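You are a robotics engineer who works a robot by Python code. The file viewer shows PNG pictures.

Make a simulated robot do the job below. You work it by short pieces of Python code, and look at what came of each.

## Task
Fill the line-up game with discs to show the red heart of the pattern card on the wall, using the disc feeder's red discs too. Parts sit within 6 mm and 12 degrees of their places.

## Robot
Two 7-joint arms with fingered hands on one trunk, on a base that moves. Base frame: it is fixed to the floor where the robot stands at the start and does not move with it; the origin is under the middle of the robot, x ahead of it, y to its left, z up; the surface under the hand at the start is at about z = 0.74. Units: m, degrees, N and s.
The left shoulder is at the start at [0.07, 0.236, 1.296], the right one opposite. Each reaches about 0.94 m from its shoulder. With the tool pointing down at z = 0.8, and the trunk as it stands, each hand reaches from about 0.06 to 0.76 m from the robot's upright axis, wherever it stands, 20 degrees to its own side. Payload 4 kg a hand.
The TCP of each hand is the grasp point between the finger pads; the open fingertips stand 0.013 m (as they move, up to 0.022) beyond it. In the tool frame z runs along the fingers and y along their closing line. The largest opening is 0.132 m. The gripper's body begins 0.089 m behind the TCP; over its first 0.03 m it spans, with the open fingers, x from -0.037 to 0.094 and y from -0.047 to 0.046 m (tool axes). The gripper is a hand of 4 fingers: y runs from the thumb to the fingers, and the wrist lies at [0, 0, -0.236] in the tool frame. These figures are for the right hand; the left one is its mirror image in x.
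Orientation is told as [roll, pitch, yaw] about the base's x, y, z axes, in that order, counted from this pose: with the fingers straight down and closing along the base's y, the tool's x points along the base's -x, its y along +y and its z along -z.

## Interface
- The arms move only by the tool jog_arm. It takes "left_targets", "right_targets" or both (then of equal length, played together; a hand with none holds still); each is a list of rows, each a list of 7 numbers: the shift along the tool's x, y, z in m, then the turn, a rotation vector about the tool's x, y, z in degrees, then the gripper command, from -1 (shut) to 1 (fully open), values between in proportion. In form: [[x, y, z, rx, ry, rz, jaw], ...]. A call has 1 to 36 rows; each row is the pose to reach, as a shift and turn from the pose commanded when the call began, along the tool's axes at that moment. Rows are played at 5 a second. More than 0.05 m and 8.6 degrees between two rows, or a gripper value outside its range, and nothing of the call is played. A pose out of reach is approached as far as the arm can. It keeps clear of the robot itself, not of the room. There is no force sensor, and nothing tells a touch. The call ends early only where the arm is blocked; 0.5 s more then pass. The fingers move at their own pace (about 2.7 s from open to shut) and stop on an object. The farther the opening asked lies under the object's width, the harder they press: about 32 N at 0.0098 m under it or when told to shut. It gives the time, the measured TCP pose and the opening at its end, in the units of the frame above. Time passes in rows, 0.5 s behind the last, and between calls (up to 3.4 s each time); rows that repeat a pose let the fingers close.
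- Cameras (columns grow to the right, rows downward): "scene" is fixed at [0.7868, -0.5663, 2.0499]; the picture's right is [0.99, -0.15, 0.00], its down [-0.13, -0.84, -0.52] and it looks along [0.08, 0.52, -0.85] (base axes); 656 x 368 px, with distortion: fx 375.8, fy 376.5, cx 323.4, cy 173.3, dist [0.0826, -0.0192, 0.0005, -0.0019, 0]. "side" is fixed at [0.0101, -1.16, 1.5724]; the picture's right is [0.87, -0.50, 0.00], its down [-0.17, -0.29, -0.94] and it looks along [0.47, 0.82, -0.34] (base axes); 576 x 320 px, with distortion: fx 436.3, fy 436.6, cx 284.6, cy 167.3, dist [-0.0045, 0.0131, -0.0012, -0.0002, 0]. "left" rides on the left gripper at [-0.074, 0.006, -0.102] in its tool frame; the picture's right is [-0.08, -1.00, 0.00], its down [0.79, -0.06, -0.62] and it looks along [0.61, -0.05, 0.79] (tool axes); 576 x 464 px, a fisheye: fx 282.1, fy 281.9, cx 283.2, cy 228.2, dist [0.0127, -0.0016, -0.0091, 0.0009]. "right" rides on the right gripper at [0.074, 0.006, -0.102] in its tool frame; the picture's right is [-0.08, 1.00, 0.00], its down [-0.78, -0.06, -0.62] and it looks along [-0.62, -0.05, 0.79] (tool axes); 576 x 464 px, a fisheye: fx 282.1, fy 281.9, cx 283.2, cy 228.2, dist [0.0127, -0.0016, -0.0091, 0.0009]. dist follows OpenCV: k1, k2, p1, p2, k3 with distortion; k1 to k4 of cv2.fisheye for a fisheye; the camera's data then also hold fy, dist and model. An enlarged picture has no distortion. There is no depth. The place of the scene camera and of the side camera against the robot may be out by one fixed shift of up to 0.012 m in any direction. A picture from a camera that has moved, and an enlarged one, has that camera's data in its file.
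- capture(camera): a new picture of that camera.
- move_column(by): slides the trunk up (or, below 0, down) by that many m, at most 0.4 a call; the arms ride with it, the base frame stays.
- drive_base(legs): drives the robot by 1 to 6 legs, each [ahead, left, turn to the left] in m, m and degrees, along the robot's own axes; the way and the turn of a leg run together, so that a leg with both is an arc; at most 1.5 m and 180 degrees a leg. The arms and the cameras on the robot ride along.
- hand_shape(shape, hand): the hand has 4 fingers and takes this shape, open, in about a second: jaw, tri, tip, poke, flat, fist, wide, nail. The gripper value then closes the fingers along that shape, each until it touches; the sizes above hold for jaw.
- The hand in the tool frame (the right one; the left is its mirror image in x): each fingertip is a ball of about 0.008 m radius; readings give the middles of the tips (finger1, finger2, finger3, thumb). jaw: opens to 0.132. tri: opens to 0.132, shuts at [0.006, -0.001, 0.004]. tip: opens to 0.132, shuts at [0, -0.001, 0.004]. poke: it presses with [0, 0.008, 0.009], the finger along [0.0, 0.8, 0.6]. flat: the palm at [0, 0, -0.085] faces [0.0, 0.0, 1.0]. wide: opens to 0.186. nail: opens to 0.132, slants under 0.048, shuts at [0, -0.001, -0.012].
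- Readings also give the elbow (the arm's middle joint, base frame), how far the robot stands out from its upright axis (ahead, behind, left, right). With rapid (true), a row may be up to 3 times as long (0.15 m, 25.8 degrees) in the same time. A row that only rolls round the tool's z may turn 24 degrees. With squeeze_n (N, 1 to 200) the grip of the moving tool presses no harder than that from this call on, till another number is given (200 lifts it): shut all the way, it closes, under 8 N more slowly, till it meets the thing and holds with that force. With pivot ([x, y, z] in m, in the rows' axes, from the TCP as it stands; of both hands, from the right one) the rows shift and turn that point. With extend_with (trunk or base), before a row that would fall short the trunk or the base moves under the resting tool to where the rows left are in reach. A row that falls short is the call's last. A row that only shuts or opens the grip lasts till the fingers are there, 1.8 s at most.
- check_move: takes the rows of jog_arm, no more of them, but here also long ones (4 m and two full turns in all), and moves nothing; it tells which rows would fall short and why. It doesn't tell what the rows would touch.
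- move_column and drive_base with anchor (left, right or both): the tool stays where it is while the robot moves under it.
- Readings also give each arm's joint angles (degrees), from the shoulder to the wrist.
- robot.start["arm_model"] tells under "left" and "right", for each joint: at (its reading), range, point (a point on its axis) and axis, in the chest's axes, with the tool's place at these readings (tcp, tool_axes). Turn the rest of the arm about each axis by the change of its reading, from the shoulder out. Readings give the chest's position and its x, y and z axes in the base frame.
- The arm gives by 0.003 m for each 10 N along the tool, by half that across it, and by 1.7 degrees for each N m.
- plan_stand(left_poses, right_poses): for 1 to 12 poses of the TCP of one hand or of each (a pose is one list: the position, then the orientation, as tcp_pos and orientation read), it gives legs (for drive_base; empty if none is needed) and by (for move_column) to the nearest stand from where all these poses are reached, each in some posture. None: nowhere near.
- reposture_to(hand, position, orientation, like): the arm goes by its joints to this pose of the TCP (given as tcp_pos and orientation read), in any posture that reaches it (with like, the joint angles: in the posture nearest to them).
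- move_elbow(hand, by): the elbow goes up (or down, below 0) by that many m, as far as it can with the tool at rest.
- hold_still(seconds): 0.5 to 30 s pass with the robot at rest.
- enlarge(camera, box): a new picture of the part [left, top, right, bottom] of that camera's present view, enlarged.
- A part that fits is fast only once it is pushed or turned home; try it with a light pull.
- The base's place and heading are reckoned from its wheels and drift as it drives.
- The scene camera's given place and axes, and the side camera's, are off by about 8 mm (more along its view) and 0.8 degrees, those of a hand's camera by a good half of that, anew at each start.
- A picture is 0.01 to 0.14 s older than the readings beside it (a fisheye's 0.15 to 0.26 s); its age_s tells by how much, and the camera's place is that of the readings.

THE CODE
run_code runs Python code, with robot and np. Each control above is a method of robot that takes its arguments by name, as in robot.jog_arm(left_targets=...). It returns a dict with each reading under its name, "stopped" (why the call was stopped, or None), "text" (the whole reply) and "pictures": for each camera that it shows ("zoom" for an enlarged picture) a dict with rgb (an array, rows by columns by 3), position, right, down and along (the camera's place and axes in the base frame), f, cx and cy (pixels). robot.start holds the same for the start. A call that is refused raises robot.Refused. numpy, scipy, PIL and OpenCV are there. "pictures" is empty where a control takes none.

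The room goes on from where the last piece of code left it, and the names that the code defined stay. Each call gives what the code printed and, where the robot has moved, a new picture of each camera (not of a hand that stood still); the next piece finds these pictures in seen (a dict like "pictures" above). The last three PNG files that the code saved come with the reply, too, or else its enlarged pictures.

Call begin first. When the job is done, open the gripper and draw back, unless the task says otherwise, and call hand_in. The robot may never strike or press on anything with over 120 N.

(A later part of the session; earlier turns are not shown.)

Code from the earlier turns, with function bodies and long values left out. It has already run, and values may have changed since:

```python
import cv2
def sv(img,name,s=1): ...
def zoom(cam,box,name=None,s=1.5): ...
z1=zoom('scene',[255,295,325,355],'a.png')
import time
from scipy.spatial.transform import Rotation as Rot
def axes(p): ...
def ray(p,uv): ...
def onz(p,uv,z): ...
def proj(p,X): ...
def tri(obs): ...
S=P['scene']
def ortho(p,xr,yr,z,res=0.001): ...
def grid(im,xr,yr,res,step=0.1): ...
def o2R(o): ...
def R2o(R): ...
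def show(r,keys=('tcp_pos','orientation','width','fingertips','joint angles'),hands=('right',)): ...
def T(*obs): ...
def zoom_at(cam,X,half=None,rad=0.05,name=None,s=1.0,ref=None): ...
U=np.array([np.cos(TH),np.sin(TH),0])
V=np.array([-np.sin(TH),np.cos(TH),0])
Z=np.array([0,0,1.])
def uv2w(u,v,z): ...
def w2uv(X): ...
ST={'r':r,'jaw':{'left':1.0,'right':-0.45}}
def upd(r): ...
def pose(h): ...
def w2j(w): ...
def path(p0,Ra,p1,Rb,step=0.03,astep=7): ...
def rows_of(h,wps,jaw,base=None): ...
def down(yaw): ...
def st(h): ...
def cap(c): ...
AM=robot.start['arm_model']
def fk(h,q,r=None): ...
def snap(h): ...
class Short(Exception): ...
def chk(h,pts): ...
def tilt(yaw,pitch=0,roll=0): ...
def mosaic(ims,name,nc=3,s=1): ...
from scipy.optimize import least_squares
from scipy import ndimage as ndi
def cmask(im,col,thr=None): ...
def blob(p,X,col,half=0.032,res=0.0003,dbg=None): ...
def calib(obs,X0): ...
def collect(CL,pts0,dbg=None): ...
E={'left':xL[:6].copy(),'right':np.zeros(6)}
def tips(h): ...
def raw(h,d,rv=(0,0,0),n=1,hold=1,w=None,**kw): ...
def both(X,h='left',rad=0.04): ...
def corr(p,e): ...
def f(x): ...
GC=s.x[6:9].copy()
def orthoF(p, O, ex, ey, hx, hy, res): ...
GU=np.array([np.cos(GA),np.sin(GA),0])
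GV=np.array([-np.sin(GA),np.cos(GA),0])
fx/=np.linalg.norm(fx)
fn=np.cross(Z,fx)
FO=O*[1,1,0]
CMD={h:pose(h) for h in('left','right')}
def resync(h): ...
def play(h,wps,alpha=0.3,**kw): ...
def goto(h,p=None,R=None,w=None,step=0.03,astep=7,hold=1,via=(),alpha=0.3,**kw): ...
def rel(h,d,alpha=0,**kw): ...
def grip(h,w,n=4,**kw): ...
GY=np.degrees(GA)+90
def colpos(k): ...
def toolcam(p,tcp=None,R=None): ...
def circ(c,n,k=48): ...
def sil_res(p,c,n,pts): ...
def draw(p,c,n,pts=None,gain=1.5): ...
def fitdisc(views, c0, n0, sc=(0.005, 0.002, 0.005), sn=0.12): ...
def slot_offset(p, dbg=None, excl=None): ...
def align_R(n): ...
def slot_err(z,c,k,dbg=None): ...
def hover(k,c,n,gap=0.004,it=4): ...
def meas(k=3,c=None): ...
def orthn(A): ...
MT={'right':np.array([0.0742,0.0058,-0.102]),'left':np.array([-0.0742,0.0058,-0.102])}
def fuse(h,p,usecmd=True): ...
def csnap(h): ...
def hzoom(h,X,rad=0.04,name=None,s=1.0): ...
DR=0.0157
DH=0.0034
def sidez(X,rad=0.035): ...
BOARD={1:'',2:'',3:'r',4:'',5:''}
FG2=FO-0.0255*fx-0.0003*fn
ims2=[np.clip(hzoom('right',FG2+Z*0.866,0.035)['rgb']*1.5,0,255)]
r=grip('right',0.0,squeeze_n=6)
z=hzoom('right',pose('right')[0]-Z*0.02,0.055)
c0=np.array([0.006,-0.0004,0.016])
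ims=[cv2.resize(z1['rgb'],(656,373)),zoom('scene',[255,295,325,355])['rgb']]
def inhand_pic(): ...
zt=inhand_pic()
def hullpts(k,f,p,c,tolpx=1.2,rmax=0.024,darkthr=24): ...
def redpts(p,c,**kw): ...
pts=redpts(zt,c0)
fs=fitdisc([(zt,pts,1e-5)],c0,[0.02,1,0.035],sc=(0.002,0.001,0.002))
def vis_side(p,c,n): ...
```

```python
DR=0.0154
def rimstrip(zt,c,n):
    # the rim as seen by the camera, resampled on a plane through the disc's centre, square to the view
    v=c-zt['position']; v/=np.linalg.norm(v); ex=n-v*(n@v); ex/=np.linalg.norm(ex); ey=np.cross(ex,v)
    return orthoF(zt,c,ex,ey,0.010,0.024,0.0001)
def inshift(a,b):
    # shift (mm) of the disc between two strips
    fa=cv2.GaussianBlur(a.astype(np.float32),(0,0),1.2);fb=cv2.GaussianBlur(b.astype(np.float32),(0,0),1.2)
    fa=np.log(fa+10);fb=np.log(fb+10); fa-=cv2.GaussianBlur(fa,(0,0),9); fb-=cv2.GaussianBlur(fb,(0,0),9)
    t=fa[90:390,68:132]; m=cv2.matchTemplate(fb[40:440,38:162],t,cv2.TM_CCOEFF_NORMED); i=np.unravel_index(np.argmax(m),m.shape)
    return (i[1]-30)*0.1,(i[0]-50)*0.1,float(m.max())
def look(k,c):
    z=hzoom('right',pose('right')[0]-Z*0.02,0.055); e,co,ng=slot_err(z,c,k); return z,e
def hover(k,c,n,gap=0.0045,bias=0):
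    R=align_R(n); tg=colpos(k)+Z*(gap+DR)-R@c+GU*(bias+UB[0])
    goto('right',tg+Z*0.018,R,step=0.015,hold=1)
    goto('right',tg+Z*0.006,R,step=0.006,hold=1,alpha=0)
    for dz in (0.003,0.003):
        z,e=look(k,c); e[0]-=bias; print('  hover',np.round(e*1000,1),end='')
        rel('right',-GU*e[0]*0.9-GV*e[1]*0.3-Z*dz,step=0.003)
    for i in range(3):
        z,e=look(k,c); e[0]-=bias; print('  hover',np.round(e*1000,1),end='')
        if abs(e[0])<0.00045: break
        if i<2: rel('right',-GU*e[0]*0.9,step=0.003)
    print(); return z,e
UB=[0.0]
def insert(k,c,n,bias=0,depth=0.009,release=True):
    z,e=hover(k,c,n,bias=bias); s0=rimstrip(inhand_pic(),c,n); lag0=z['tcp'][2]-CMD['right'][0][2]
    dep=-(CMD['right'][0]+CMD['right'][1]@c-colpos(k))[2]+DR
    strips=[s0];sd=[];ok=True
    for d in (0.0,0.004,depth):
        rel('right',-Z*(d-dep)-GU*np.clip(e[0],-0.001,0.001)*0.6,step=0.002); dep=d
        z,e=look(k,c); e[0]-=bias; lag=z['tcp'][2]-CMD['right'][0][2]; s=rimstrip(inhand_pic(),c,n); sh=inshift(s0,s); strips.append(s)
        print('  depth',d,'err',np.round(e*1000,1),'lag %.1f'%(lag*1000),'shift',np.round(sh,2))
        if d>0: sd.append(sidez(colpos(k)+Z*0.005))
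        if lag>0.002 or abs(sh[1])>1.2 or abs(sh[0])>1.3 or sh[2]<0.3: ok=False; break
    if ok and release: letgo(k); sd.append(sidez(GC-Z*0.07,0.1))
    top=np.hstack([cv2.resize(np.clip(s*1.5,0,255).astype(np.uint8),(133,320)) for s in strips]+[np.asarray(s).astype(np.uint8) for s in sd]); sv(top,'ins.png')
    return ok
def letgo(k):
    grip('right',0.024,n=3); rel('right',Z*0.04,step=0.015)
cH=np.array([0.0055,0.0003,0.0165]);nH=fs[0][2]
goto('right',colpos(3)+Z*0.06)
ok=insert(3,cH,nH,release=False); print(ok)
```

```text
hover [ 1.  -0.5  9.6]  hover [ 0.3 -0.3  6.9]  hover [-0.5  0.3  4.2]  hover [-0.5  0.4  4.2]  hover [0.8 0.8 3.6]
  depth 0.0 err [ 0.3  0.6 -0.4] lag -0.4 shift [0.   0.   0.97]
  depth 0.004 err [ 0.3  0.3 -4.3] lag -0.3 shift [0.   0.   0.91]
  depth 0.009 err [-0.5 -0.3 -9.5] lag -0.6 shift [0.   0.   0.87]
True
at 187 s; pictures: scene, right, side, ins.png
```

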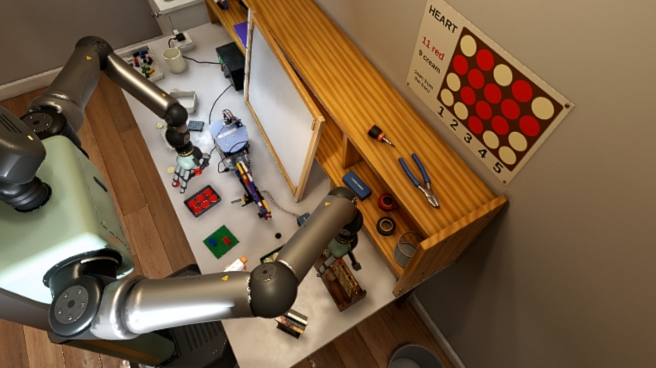

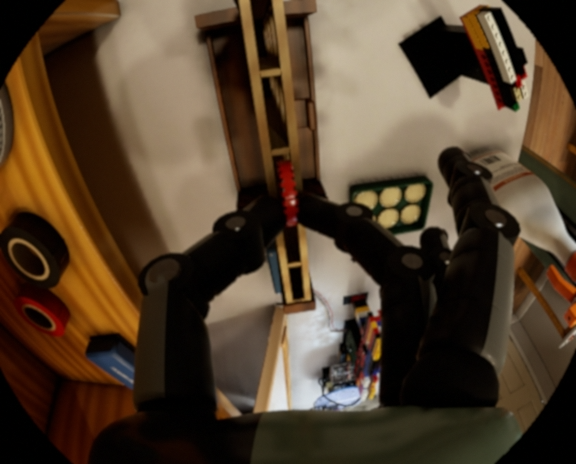

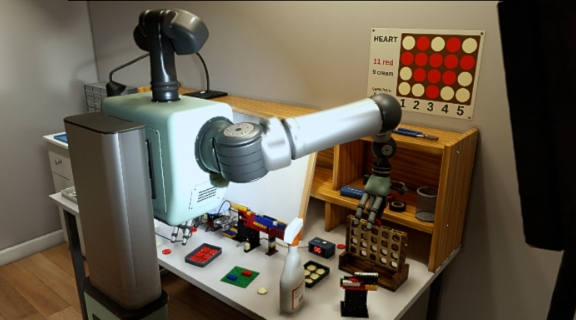

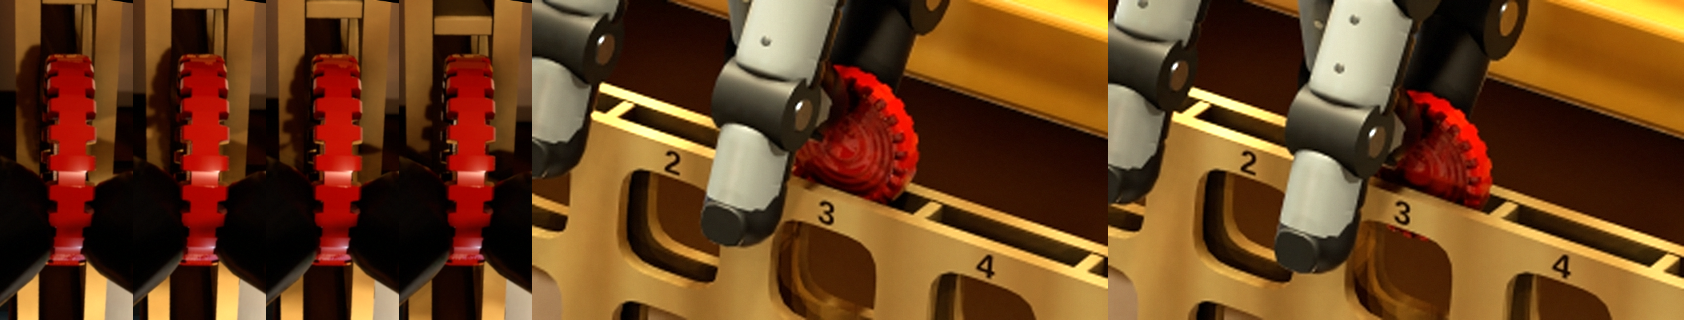

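```python
letgo(3); BOARD[3]+='r'
sv(sidez(GC-Z*0.07,0.1),'a.png',1.3)
def ik(h,p,R,q0,n=1):
    rg=np.array(AM[h]['range']); 
    def f(q):
        a,b,_=fk(h,q); return np.r_[(a-p)*1000,Rot.from_matrix(b.T@R).as_rotvec(degrees=True)*3,(q-q0)*0.01]
    s=least_squares(f,np.clip(q0,rg[:,0]+3.1,rg[:,1]-3.1),bounds=(rg[:,0]+3,rg[:,1]-3)); return s.x,np.linalg.norm(s.fun[:6])
def ikpath(h,pts,q0=None):
    q=np.array(ST['r'][h+'_joint angles'] if q0 is None else q0,float); pc,Rc=fk(h,q)[:2]; worst=0
    for p,R in pts:
        for a,b in path(pc,Rc,np.array(p),R,0.05,15): q,e=ik(h,a,b,q); worst=max(worst,e)
        pc,Rc=np.array(p),R
    return q,worst
def Lpres(az,dn,camtop):
    d=np.cos(np.radians(az))*U+np.sin(np.radians(az))*V; zz=d*np.cos(np.radians(dn))-Z*np.sin(np.radians(dn)); up=d*np.sin(np.radians(dn))+Z*np.cos(np.radians(dn))
    x=-up if camtop else up; return np.c_[x,np.cross(zz,x),zz], np.c_[np.cross(zz,-up),zz,-up]
resync('left')
for az in(-90,-60):
  for dn in (20,35):
    for top in(False,True):
        Hp=uv2w(0.48,-0.08,0.83 if top else 0.86); RL,RR=Lpres(az,dn,top)
        ya=21.5+az+(0 if top else 180); ya=ya%360
        via=[(uv2w(0.48,0.05,0.88),down(y)) for y in np.linspace(130,ya,3)]
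        q,w=ikpath('left',via+[(Hp,RL)]); pts=w2uv(fk('left',q)[2])
        q2,w2=ikpath('right',[(uv2w(0.6,-0.2,1.0),down(160)),(Hp,RR)]); p2=w2uv(fk('right',q2)[2])
        print(az,dn,top,'L',np.round(q),round(w,1),'elb',pts[3].round(2),'j5',pts[4].round(2),'\n      R',np.round(q2),round(w2,1),'elb',p2[3].round(2),'j5',p2[4].round(2))
```

```text
-90 20 False L [  61.   68. -117.  113.   -3.   32.  -55.] 0.0 elb [0.34 0.36 1.2 ] j5 [0.46 0.19 1.  ] 
      R [  91.    4. -117.  115.  -45.  -16.  -76.] 0.0 elb [ 0.57 -0.43  1.28] j5 [ 0.5  -0.18  1.15]
-90 20 True L [  54.   66. -112.  108.   -3.   33.  123.] 0.0 elb [0.35 0.35 1.18] j5 [0.46 0.19 0.97] 
      R [  88.    3. -120.  112.  -42.  -17.  -79.] 0.0 elb [ 0.57 -0.42  1.26] j5 [ 0.5  -0.18  1.12]
-90 35 False L [  69.   70. -116.  122.  -16.   14.  -52.] 0.0 elb [0.35 0.36 1.22] j5 [0.47 0.17 1.05] 
      R [  84.   18. -119.  119.  -28.  -21.  -95.] 0.0 elb [ 0.56 -0.51  1.23] j5 [ 0.51 -0.26  1.11]
-90 35 True L [  62.   68. -112.  118.  -15.   15.  125.] 0.0 elb [0.35 0.35 1.2 ] j5 [0.47 0.17 1.02] 
      R [  81.   17. -122.  116.  -24.  -22.  -99.] 0.0 elb [ 0.56 -0.5   1.22] j5 [ 0.51 -0.26  1.08]
-60 20 False L [  50.   71. -126.  124.   31.    7.  -54.] 0.0 elb [0.31 0.36 1.18] j5 [0.33 0.17 0.97] 
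      R [  93.    3. -119.  108.  -43.    1. -107.] 0.0 elb [ 0.57 -0.42  1.29] j5 [ 0.53 -0.17  1.16]
-60 20 True L [-31.  54. -22. 119. -16.  11. 110.] 41.3 elb [0.13 0.31 1.09] j5 [0.33 0.17 0.95] 
      R [  91.    2. -122.  105.  -40.   -1. -110.] 0.0 elb [ 0.57 -0.41  1.27] j5 [ 0.53 -0.17  1.13]
-60 35 False L [  51.   75. -116.  134.   11.  -12.  -50.] 0.1 elb [0.3  0.37 1.2 ] j5 [0.36 0.15 1.03] 
      R [  87.   14. -119.  108.  -32.    6. -120.] 0.0 elb [ 0.57 -0.49  1.25] j5 [ 0.56 -0.24  1.12]
-60 35 True L [-27.  57. -22. 129. -22. -11. 118.] 41.3 elb [0.15 0.33 1.09] j5 [0.35 0.15 1.  ] 
      R [  84.   13. -121.  104.  -29.    5. -122.] 0.0 elb [ 0.56 -0.48  1.24] j5 [ 0.56 -0.24  1.09]
at 191 s; pictures: scene, right, side, a.png
```

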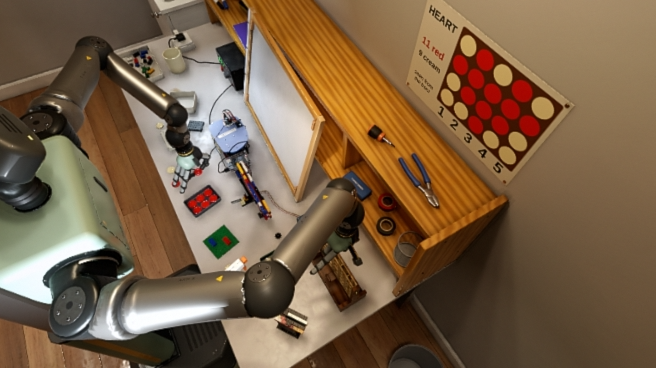

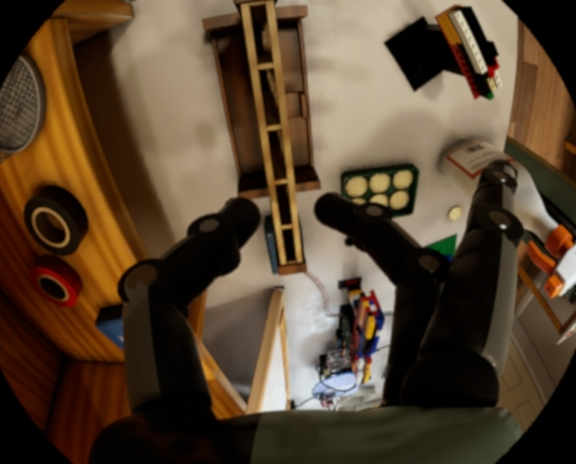

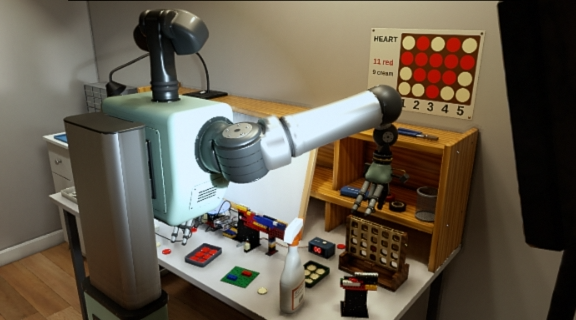

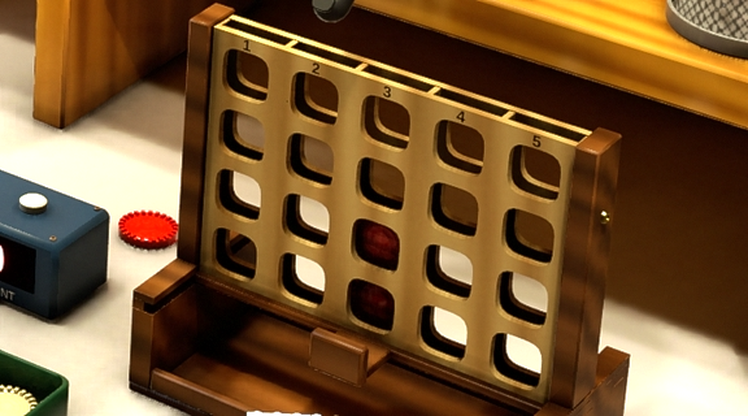

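```python
HP=uv2w(0.48,-0.08,0.84); RLp,RRp=Lpres(-90,28,False)
goto('left',uv2w(0.48,0.08,0.86),down(111.5),step=0.02,astep=5)
goto('left',HP,RLp,step=0.02,astep=4,hold=2); st('left'); print(ST['r']['left_fingertips'])
def inhandL():
    p,R=pose('left'); return hzoom('left',p+R@np.array([0,0,-0.005]),0.03)
zl=inhandL(); zlt=toolcam(zl); c0L=np.array([0,0,-0.005])
pts=redpts(zlt,c0L); fl=fitdisc([(zlt,pts,1e-5)],c0L,[0,0,1],sc=(0.003,0.002,0.002),sn=0.3)
for f_ in fl: print(f_[:3])
sv(draw(zlt,fl[0][1],fl[0][2],pts),'a.png',1.3)
```

```text
left t 196.2 pos [0.4755, 0.1008, 0.84] uv [ 0.4794 -0.0805  0.84  ] ori [-0.3, 62.0, 111.4] w 0.0264 q [64.5, 68.3, -118.8, 116.0, -7.8, 22.5, -55.4] elb [0.3475 0.3548 1.2033]
[[-0.0231, 0.0912, -0.0026], [-0.0004, 0.021, -0.0106], [0.0223, 0.092, -0.0029], [0.0002, -0.0232, -0.0129]]
(np.float64(61.48251992278761), array([-0.0114,  0.0042, -0.0126]), array([ 0.1518, -0.4131,  0.8979]))
(np.float64(61.49955935588152), array([-0.0115,  0.0042, -0.0127]), array([ 0.1375, -0.4153,  0.8993]))
(np.float64(64.0248809892777), array([-0.0117,  0.0041, -0.0127]), array([ 0.3893, -0.1113,  0.9144]))
(np.float64(65.06792046110974), array([-0.0107,  0.0038, -0.0112]), array([0.2185, 0.061 , 0.9739]))
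(np.float64(65.41953554210995), array([-0.0101,  0.0036, -0.0098]), array([0.1733, 0.0738, 0.9821]))
at 196 s; pictures: scene, left, side, a.png
```

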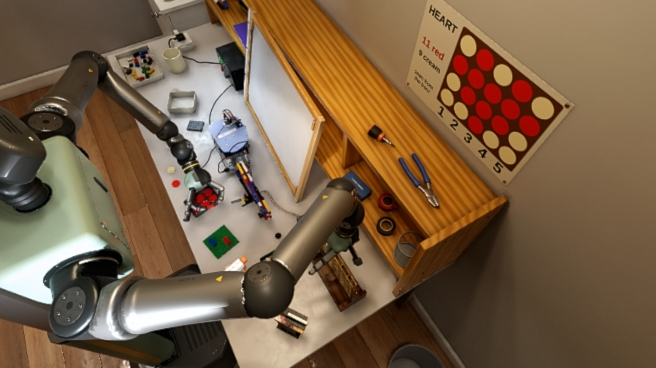

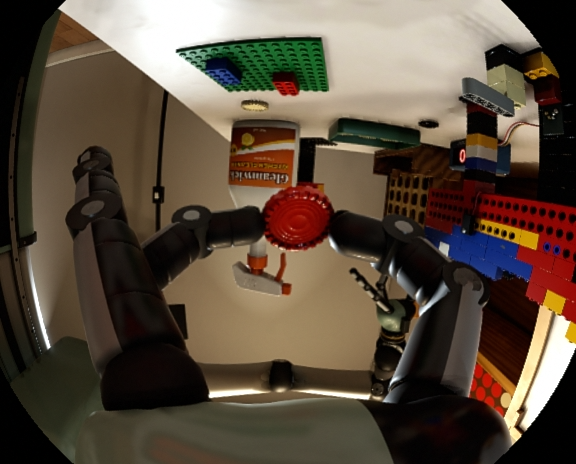

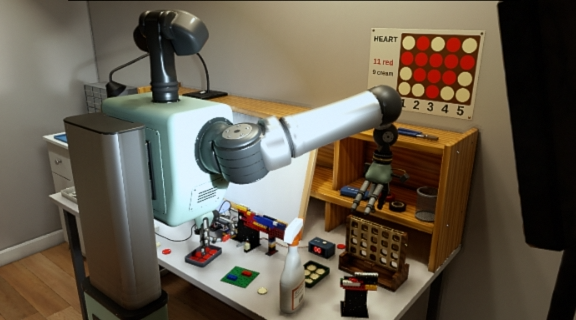

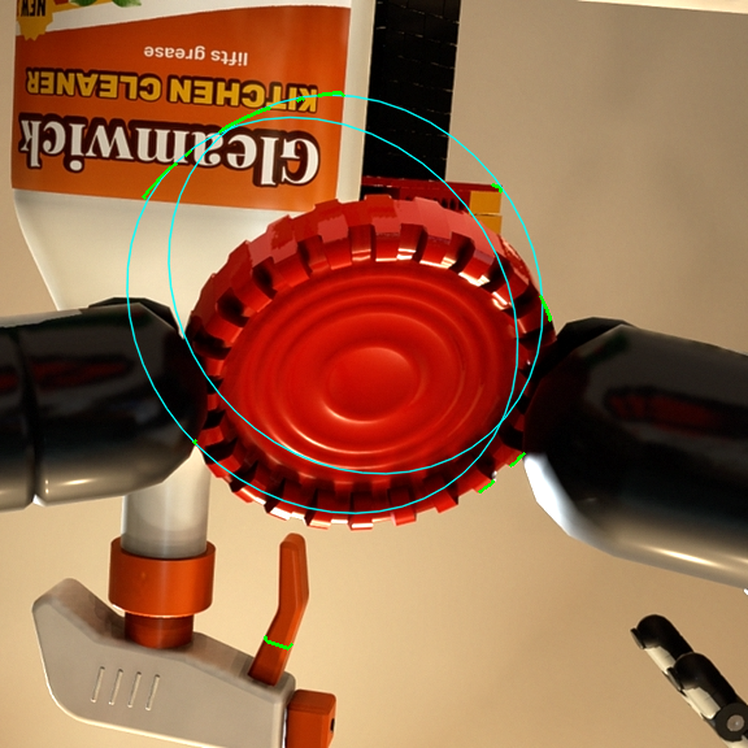

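```python
def silmask(p,c,n,rs=1.0,dh=None):
    global DR,DH
    a,b=DR,DH; DR=a*rs; DH=b if dh is None else dh
    uv=proj(p,circ(c,n)); DR,DH=a,b
    m=np.zeros(p['rgb'].shape[:2],np.uint8); cv2.fillConvexPoly(m,cv2.convexHull(np.round(uv).astype(np.int32)),1); return m>0
def gcpts(p,c,n,inner=0.6,outer=0.005,dh=None,ret=False):
    im=np.ascontiguousarray(np.asarray(p['rgb']).astype(np.uint8)); sc=p['f']/np.linalg.norm(c-p['position'])
    f=cv2.GaussianBlur(im.astype(np.float32),(0,0),0.8)
    # chroma plus compressed brightness
    s=f.sum(2)+25; g=np.clip(np.stack([f[...,0]/s*420-60,f[...,2]/s*600-20,np.log(s/25)*30],-1),0,255).astype(np.uint8)
    m0=silmask(p,c,n); dist=ndi.distance_transform_edt(~m0)
    M=np.full(m0.shape,cv2.GC_BGD,np.uint8); M[dist<outer*sc]=cv2.GC_PR_BGD; M[m0]=cv2.GC_PR_FGD; M[silmask(p,c,n,inner,dh)]=cv2.GC_FGD
    y0,y1=np.where((dist<(outer+0.005)*sc).any(1))[0][[0,-1]]; x0,x1=np.where((dist<(outer+0.005)*sc).any(0))[0][[0,-1]]
    Mc=np.ascontiguousarray(M[y0:y1,x0:x1]); cv2.setRNGSeed(1)
    cv2.grabCut(np.ascontiguousarray(g[y0:y1,x0:x1]),Mc,None,np.zeros((1,65)),np.zeros((1,65)),4,cv2.GC_INIT_WITH_MASK); M[y0:y1,x0:x1]=Mc
    k=(M==cv2.GC_FGD)|(M==cv2.GC_PR_FGD)
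    pts=hullpts(k,f,p,c,rmax=0.03)
    return (pts,k) if ret else pts
def measureL(c0=None,n0=(0,0,1),zl=None):
    zl=zl or inhandL(); zlt=toolcam(zl); c0=np.array([0,0,-0.005]) if c0 is None else c0; c,n=c0,np.array(n0,float)
    for it in range(2):
        pts=gcpts(zlt,c,n,inner=0.55,outer=0.005 if it==0 else 0.003)
        fl=fitdisc([(zlt,pts,1e-5)],c0,n0,sc=(0.003,0.002,0.0015),sn=0.25); c,n=fl[0][1:3]
    rs=sil_res(zlt,c,n,pts); print('L disc',c,n,'cost %.1f'%fl[0][0],'med res %.2f'%(np.median(np.abs(rs))*1000),len(pts))
    return c,n,draw(zlt,c,n,pts,1.2)
DR=0.0157
t0=time.time(); cL,nL,im=measureL(zl=zl); print(time.time()-t0); sv(im,'a.png',1.3)
```

```text
L disc [ 0.0012 -0.0008 -0.0028] [-0.0512  0.1181  0.9917] cost 19.7 med res 0.08 241
1.9964749813079834
at 196 s; pictures: a.png
```

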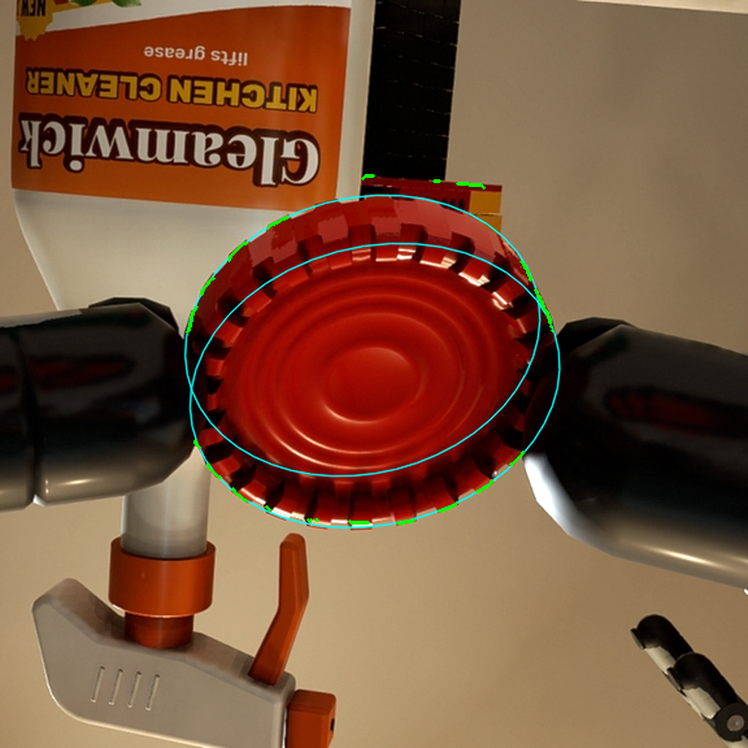

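```python
CR0=np.array([0,-0.0003,0.0135])
def handover_pose(cL,nL):
    pL,RL=CMD['left']; cw=pL+RL@cL; nw=RL@nL; zz=-RL[:,0]; zz=zz-nw*(zz@nw); zz/=np.linalg.norm(zz)
    RR=np.c_[np.cross(nw,zz),nw,zz]; return cw-RR@CR0,RR,cw,nw
WA=(uv2w(0.68,-0.33,0.985),down(111.5)); WB=(uv2w(0.56,-0.12,0.965),down(201.5))
pR,RR,cw,nw=handover_pose(cL,nL)
print(chk('right',[WA,WB,(pR-RR[:,2]*0.06,RR),(pR,RR)]))
goto('right',pR-RR[:,2]*0.06,RR,w=0.022,via=[WA,WB]); st('right')
goto('right',pR-RR[:,2]*0.03,RR,step=0.01,hold=2); st('right')
zr=hzoom('right',cw,0.04); zl=hzoom('left',cw,0.045)
mosaic([draw(zr,cw,nw),draw(zl,cw,nw,gain=1.2)],'a.png',2,1.2)
```

```text
every row is in reach
right fingertips at the last pose, as now bent (base frame): [[0.525, 0.012, 0.81], [0.483, 0.084, 0.839], [0.481, 0.0, 0.812], [0.475, 0.118, 0.862]]
right t 202.2 pos [0.4905, 0.0679, 0.9054] uv [ 0.4813 -0.1166  0.9054] ori [-30.5, -2.9, -164.4] w 0.0216 q [93.6, 21.1, -116.5, 128.5, -36.5, -18.8, -77.5] elb [ 0.5553 -0.529   1.2873]
right t 203.5 pos [0.4836, 0.0817, 0.8779] uv [ 0.4799 -0.1012  0.8779] ori [-30.5, -2.9, -164.4] w 0.0216 q [89.7, 17.9, -117.5, 124.3, -34.9, -20.7, -79.8] elb [ 0.562  -0.5118  1.2636]
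at 204 s; pictures: scene, right, side, a.png
```

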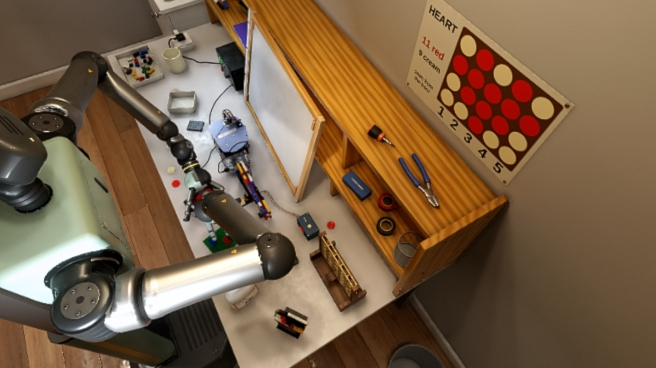

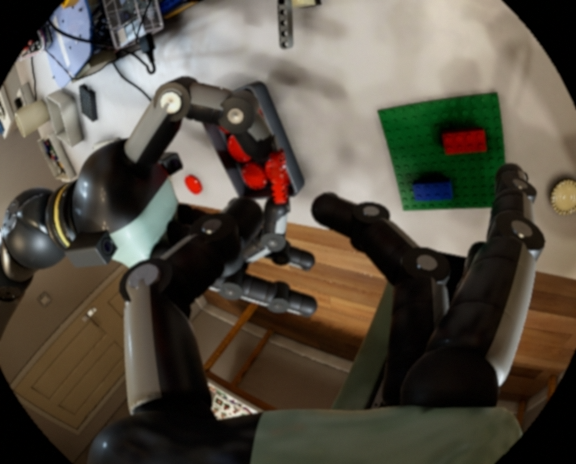

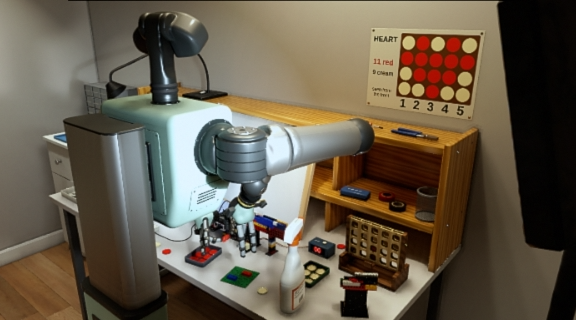

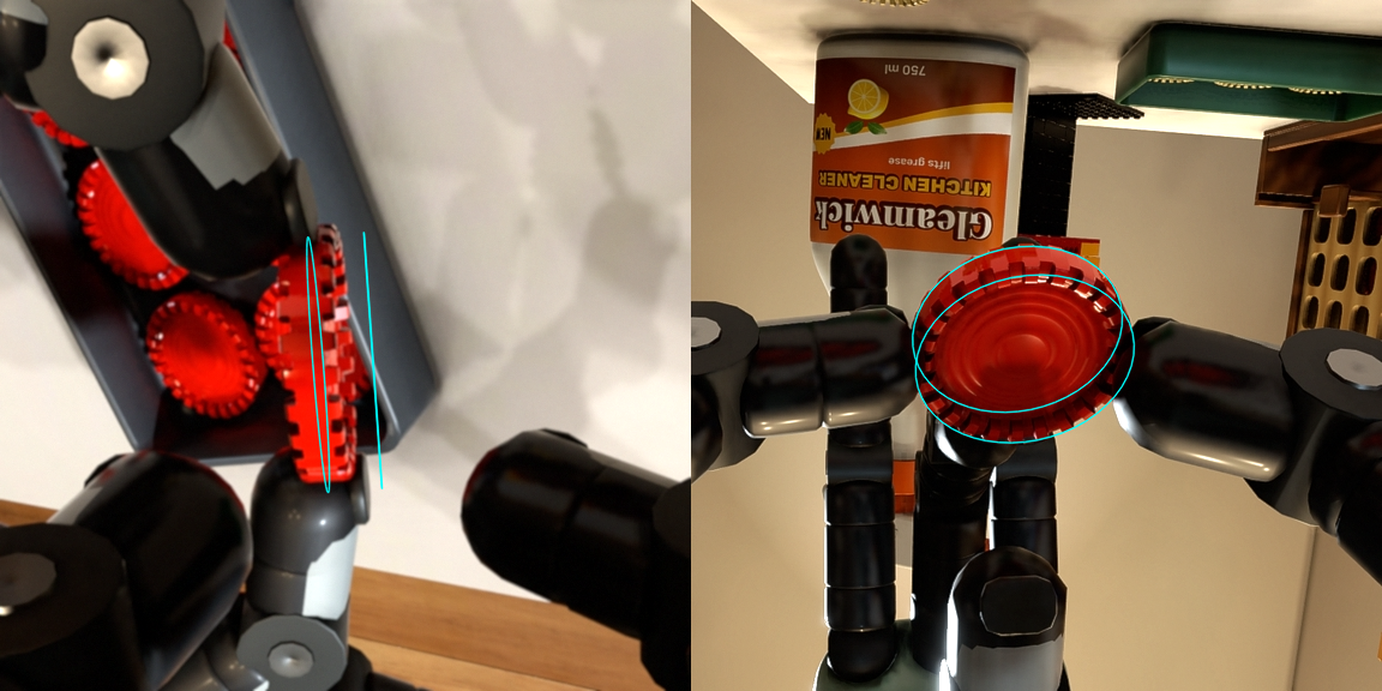

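```python
for d in (0.016,0.0162):
    DR=d; cL,nL,im=measureL(c0=np.array([-0.001,0,-0.006]))
pR,RR,cw,nw=handover_pose(cL,nL)
goto('right',pR-RR[:,2]*0.015,RR,step=0.008,hold=2); st('right')
zr=hzoom('right',cw,0.035); zl=hzoom('left',cw,0.04)
mosaic([draw(zr,cw,nw),draw(zl,cw,nw,gain=1.2),im],'a.png',3,1)
```

```text
L disc [-0.0032 -0.0011 -0.0089] [ 0.1918 -0.1686  0.9669] cost 52.3 med res 0.66 93
L disc [-0.0031 -0.0013 -0.0078] [-0.1044  0.228   0.9681] cost 14.5 med res 0.15 202
right t 204.6 pos [0.4778, 0.0945, 0.8639] uv [ 0.4792 -0.0872  0.8639] ori [-33.3, -6.3, -170.1] w 0.0216 q [85.0, 18.7, -117.8, 122.2, -30.7, -23.3, -79.0] elb [ 0.5592 -0.5154  1.2348]
at 205 s; pictures: scene, right, side, a.png
```

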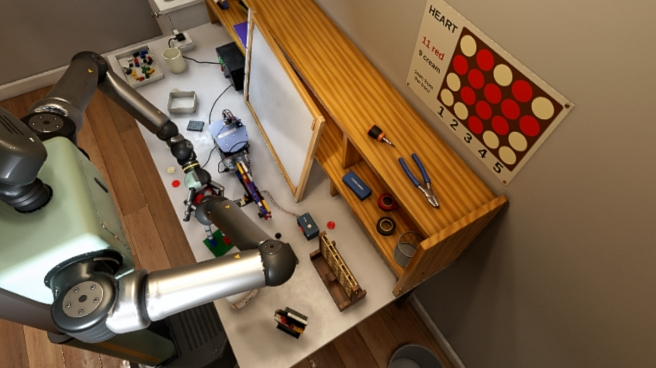

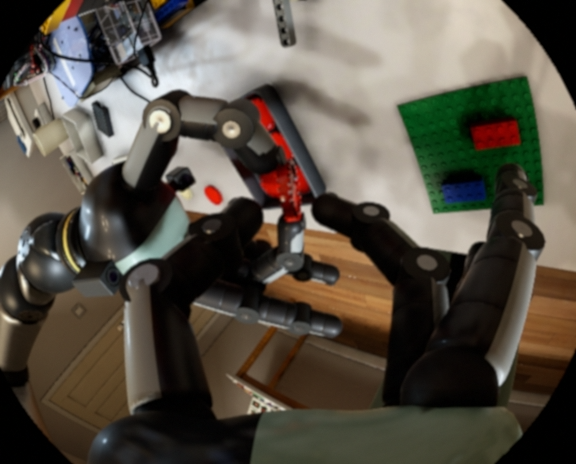

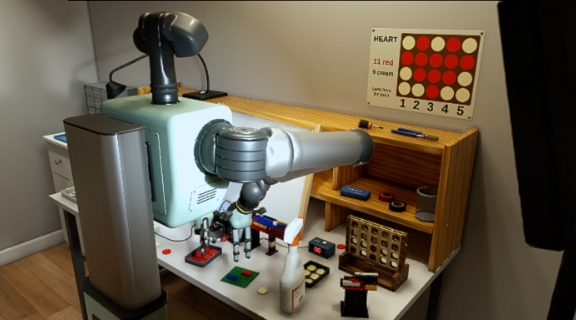

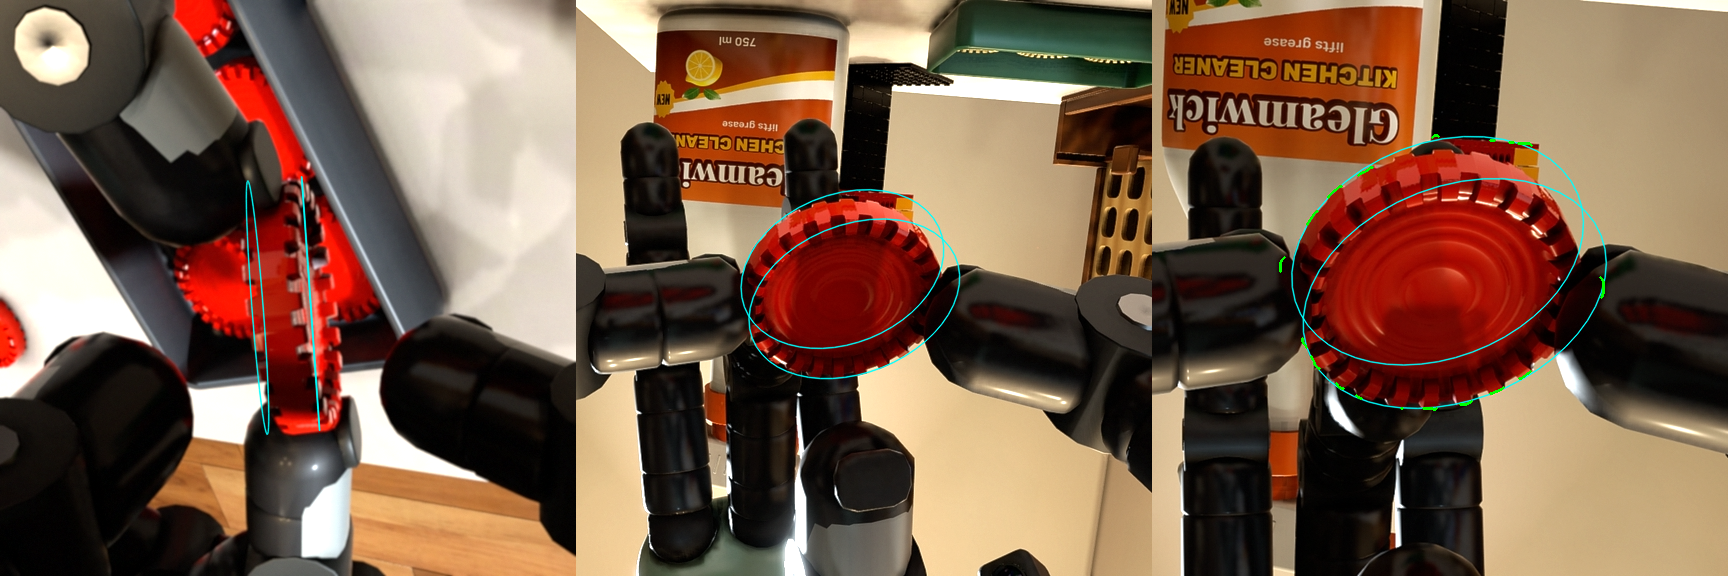

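```python
DR=0.016
cL=np.array([-0.0008,-0.0006,-0.0058]);nL=np.array([-0.0512,0.1181,0.9917])
pR,RR,cw,nw=handover_pose(cL,nL)
goto('right',pR-RR[:,2]*0.012,RR,step=0.008,astep=3,hold=1)
goto('right',pR,RR,step=0.004,hold=2); st('right')
zr=hzoom('right',cw,0.035); zl=hzoom('left',cw,0.04)
mosaic([draw(zr,cw,nw),draw(zl,cw,nw,gain=1.2)],'a.png',2,1.2); sv(sidez(cw,0.05),'b.png',1.5)
```

```text
right t 206.9 pos [0.4764, 0.0995, 0.8527] uv [ 0.4797 -0.082   0.8527] ori [-30.9, -3.2, -164.8] w 0.0216 q [85.8, 15.0, -118.2, 119.7, -33.1, -22.0, -82.0] elb [ 0.5648 -0.4916  1.2359]
at 207 s; pictures: scene, right, side, a.png, b.png
```

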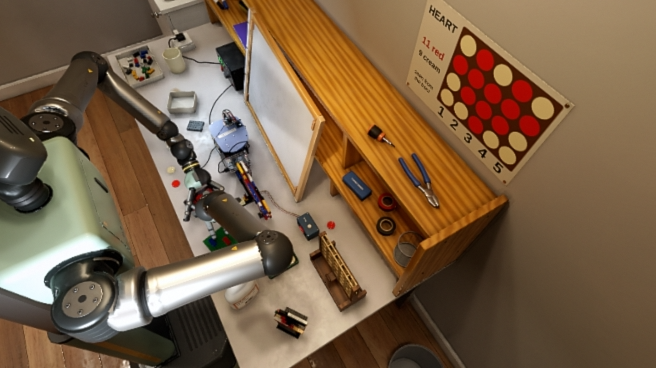

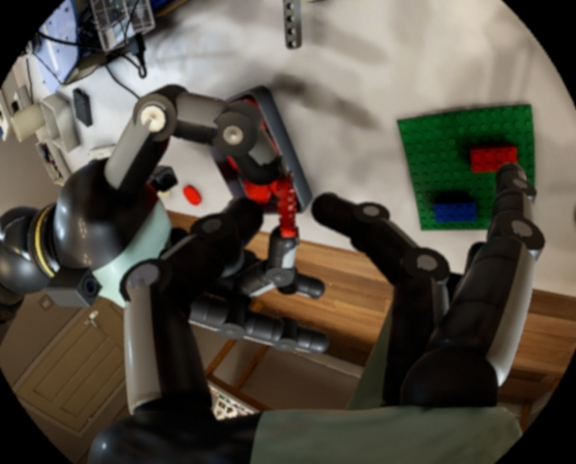

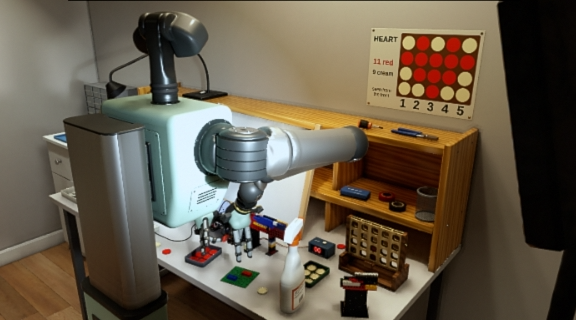

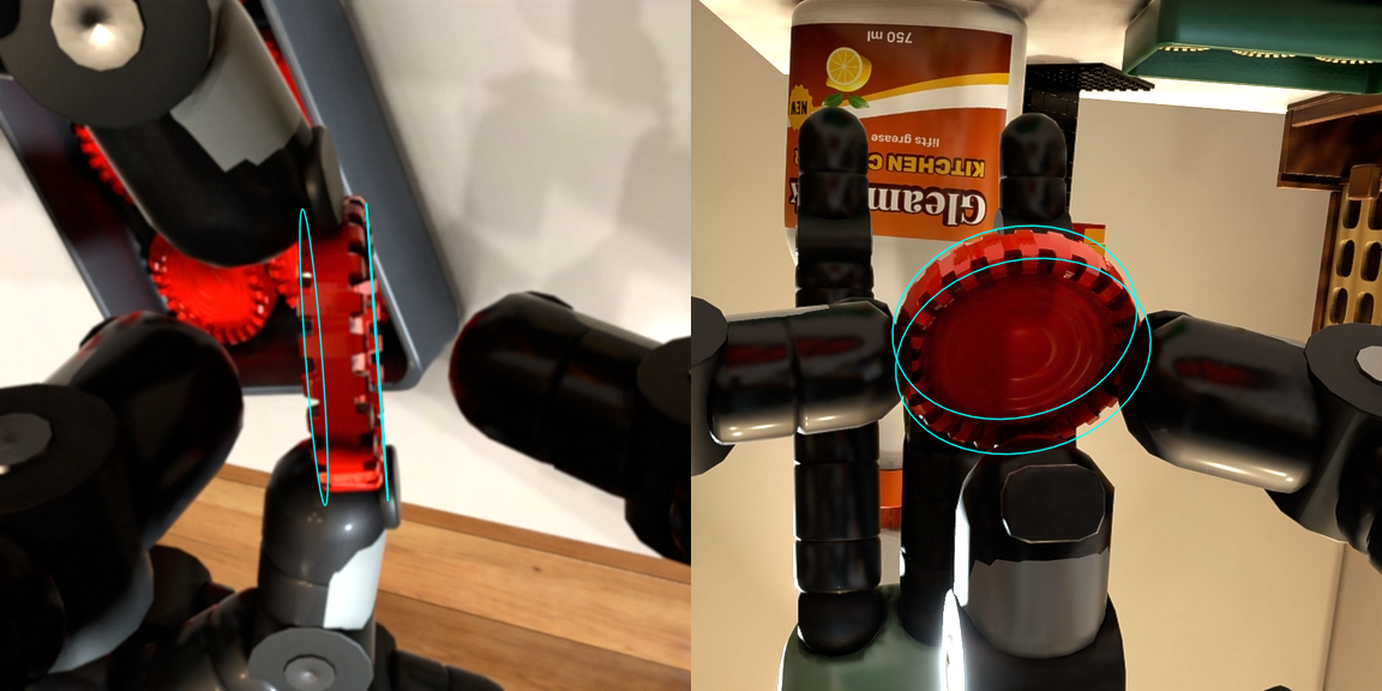

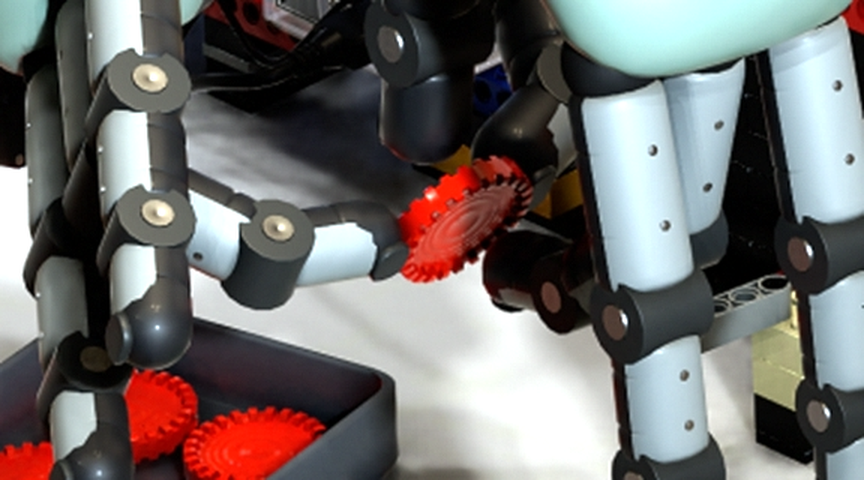

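```python
r=grip('right',0.0,squeeze_n=6); print(r['right_width'],r['right_fingertips'],r['left_width'])
ims=[np.clip(hzoom('right',cw,0.035)['rgb']*1.4,0,255)]
if r['right_width']>0.0018:
    grip('left',0.046,n=3); print(ST['r']['right_width'])
    rel('left',-CMD['left'][1][:,2]*0.05,step=0.012)
    ims.append(np.clip(hzoom('right',cw,0.035)['rgb']*1.4,0,255))
mosaic(ims,'a.png',2,1.2)
```

```text
0.0033 [[0.0234, 0.0798, 0.0021], [0.0001, 0.0081, 0.0052], [-0.0226, 0.0805, 0.0032], [-0.0005, -0.012, 0.0026]] 0.0263
0.0032
at 213 s; pictures: scene, right, left, side, a.png
```

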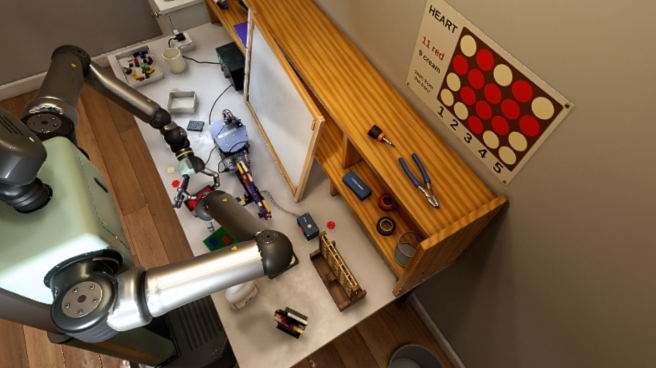

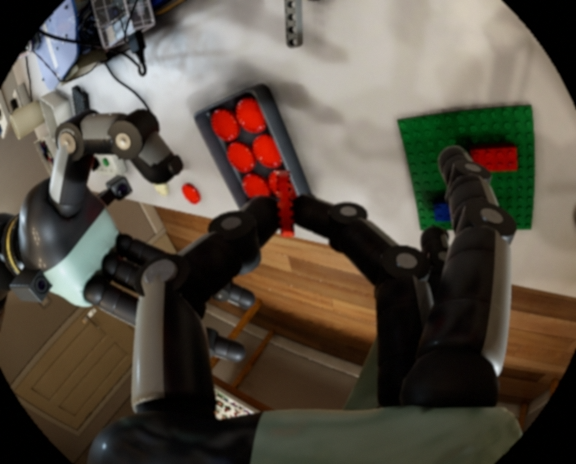

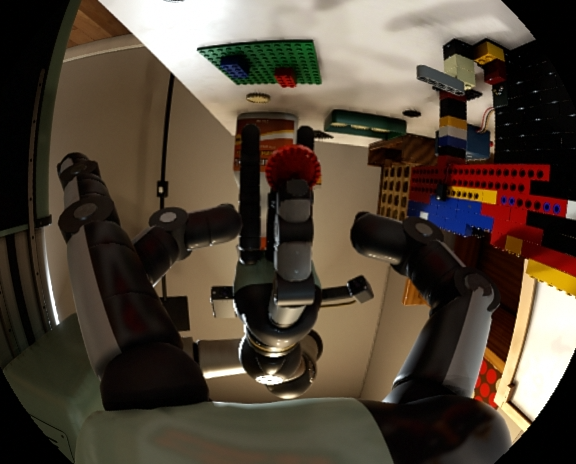

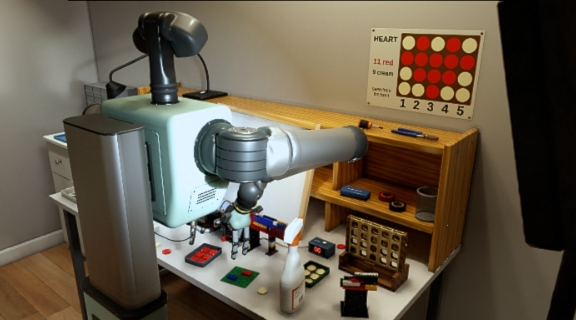

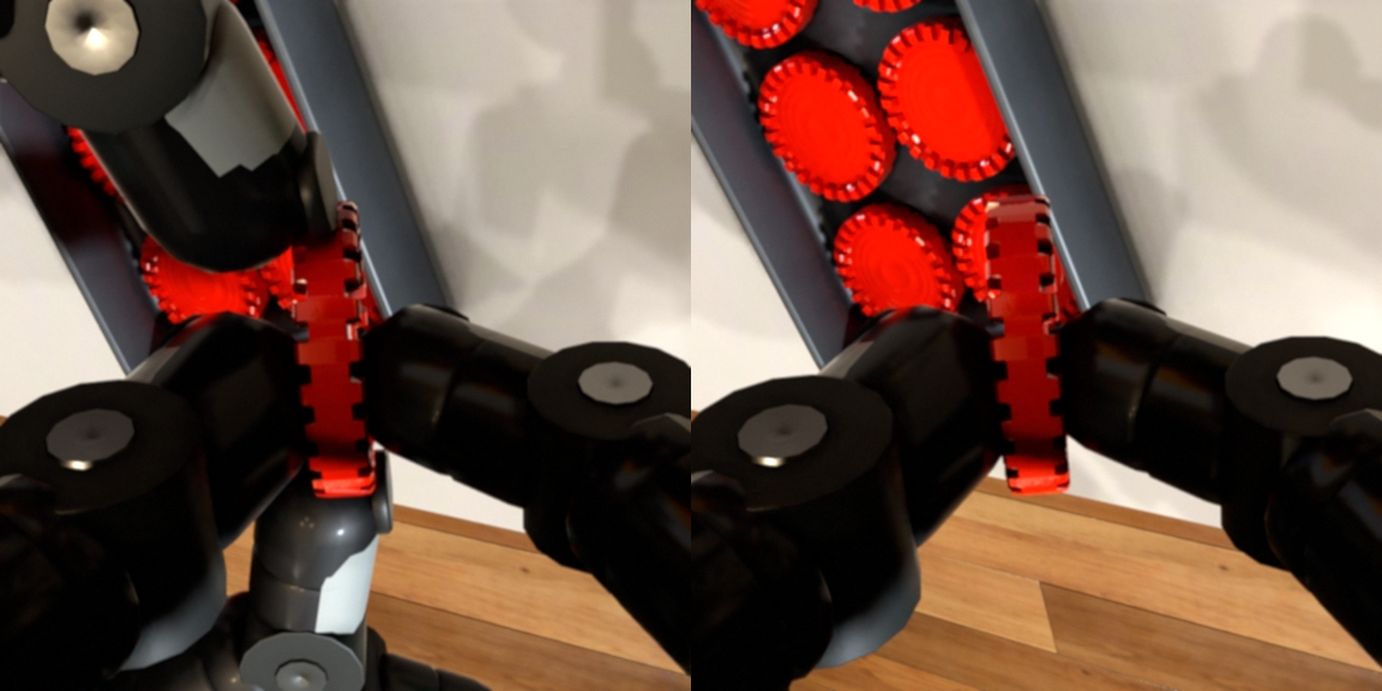

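```python
def twoview(c0=None,n0=(0,1,0.02)):
    c0=CR0.copy() if c0 is None else c0
    camL=CMD['left'][0]+CMD['left'][1]@(MT['left']+E['left'][:3]); tp=uv2w(0.52,-0.125,0.895); d=camL-tp
    yaw=np.degrees(np.arctan2(d[1],d[0]))
    goto('right',tp,down(yaw),via=[(uv2w(0.51,-0.115,0.885),down(190))],hold=2)
    pR,RR=pose('right'); zl=hzoom('left',pR+RR@c0,0.03); zr=hzoom('right',pR+RR@np.array([0,0,0.014]),0.026)
    return toolcam(zl,zr['tcp'],zr['R']),toolcam(zr)
vl,vr=twoview()
goto('right',uv2w(0.56,-0.23,0.96),down(111.5),hold=2)
vr2=inhand_pic()
mosaic([draw(v,CR0,np.array([0,1,0.])) for v in (vl,vr,vr2)],'a.png',3,1)
```

```text
at 218 s; pictures: scene, right, side, a.png
```

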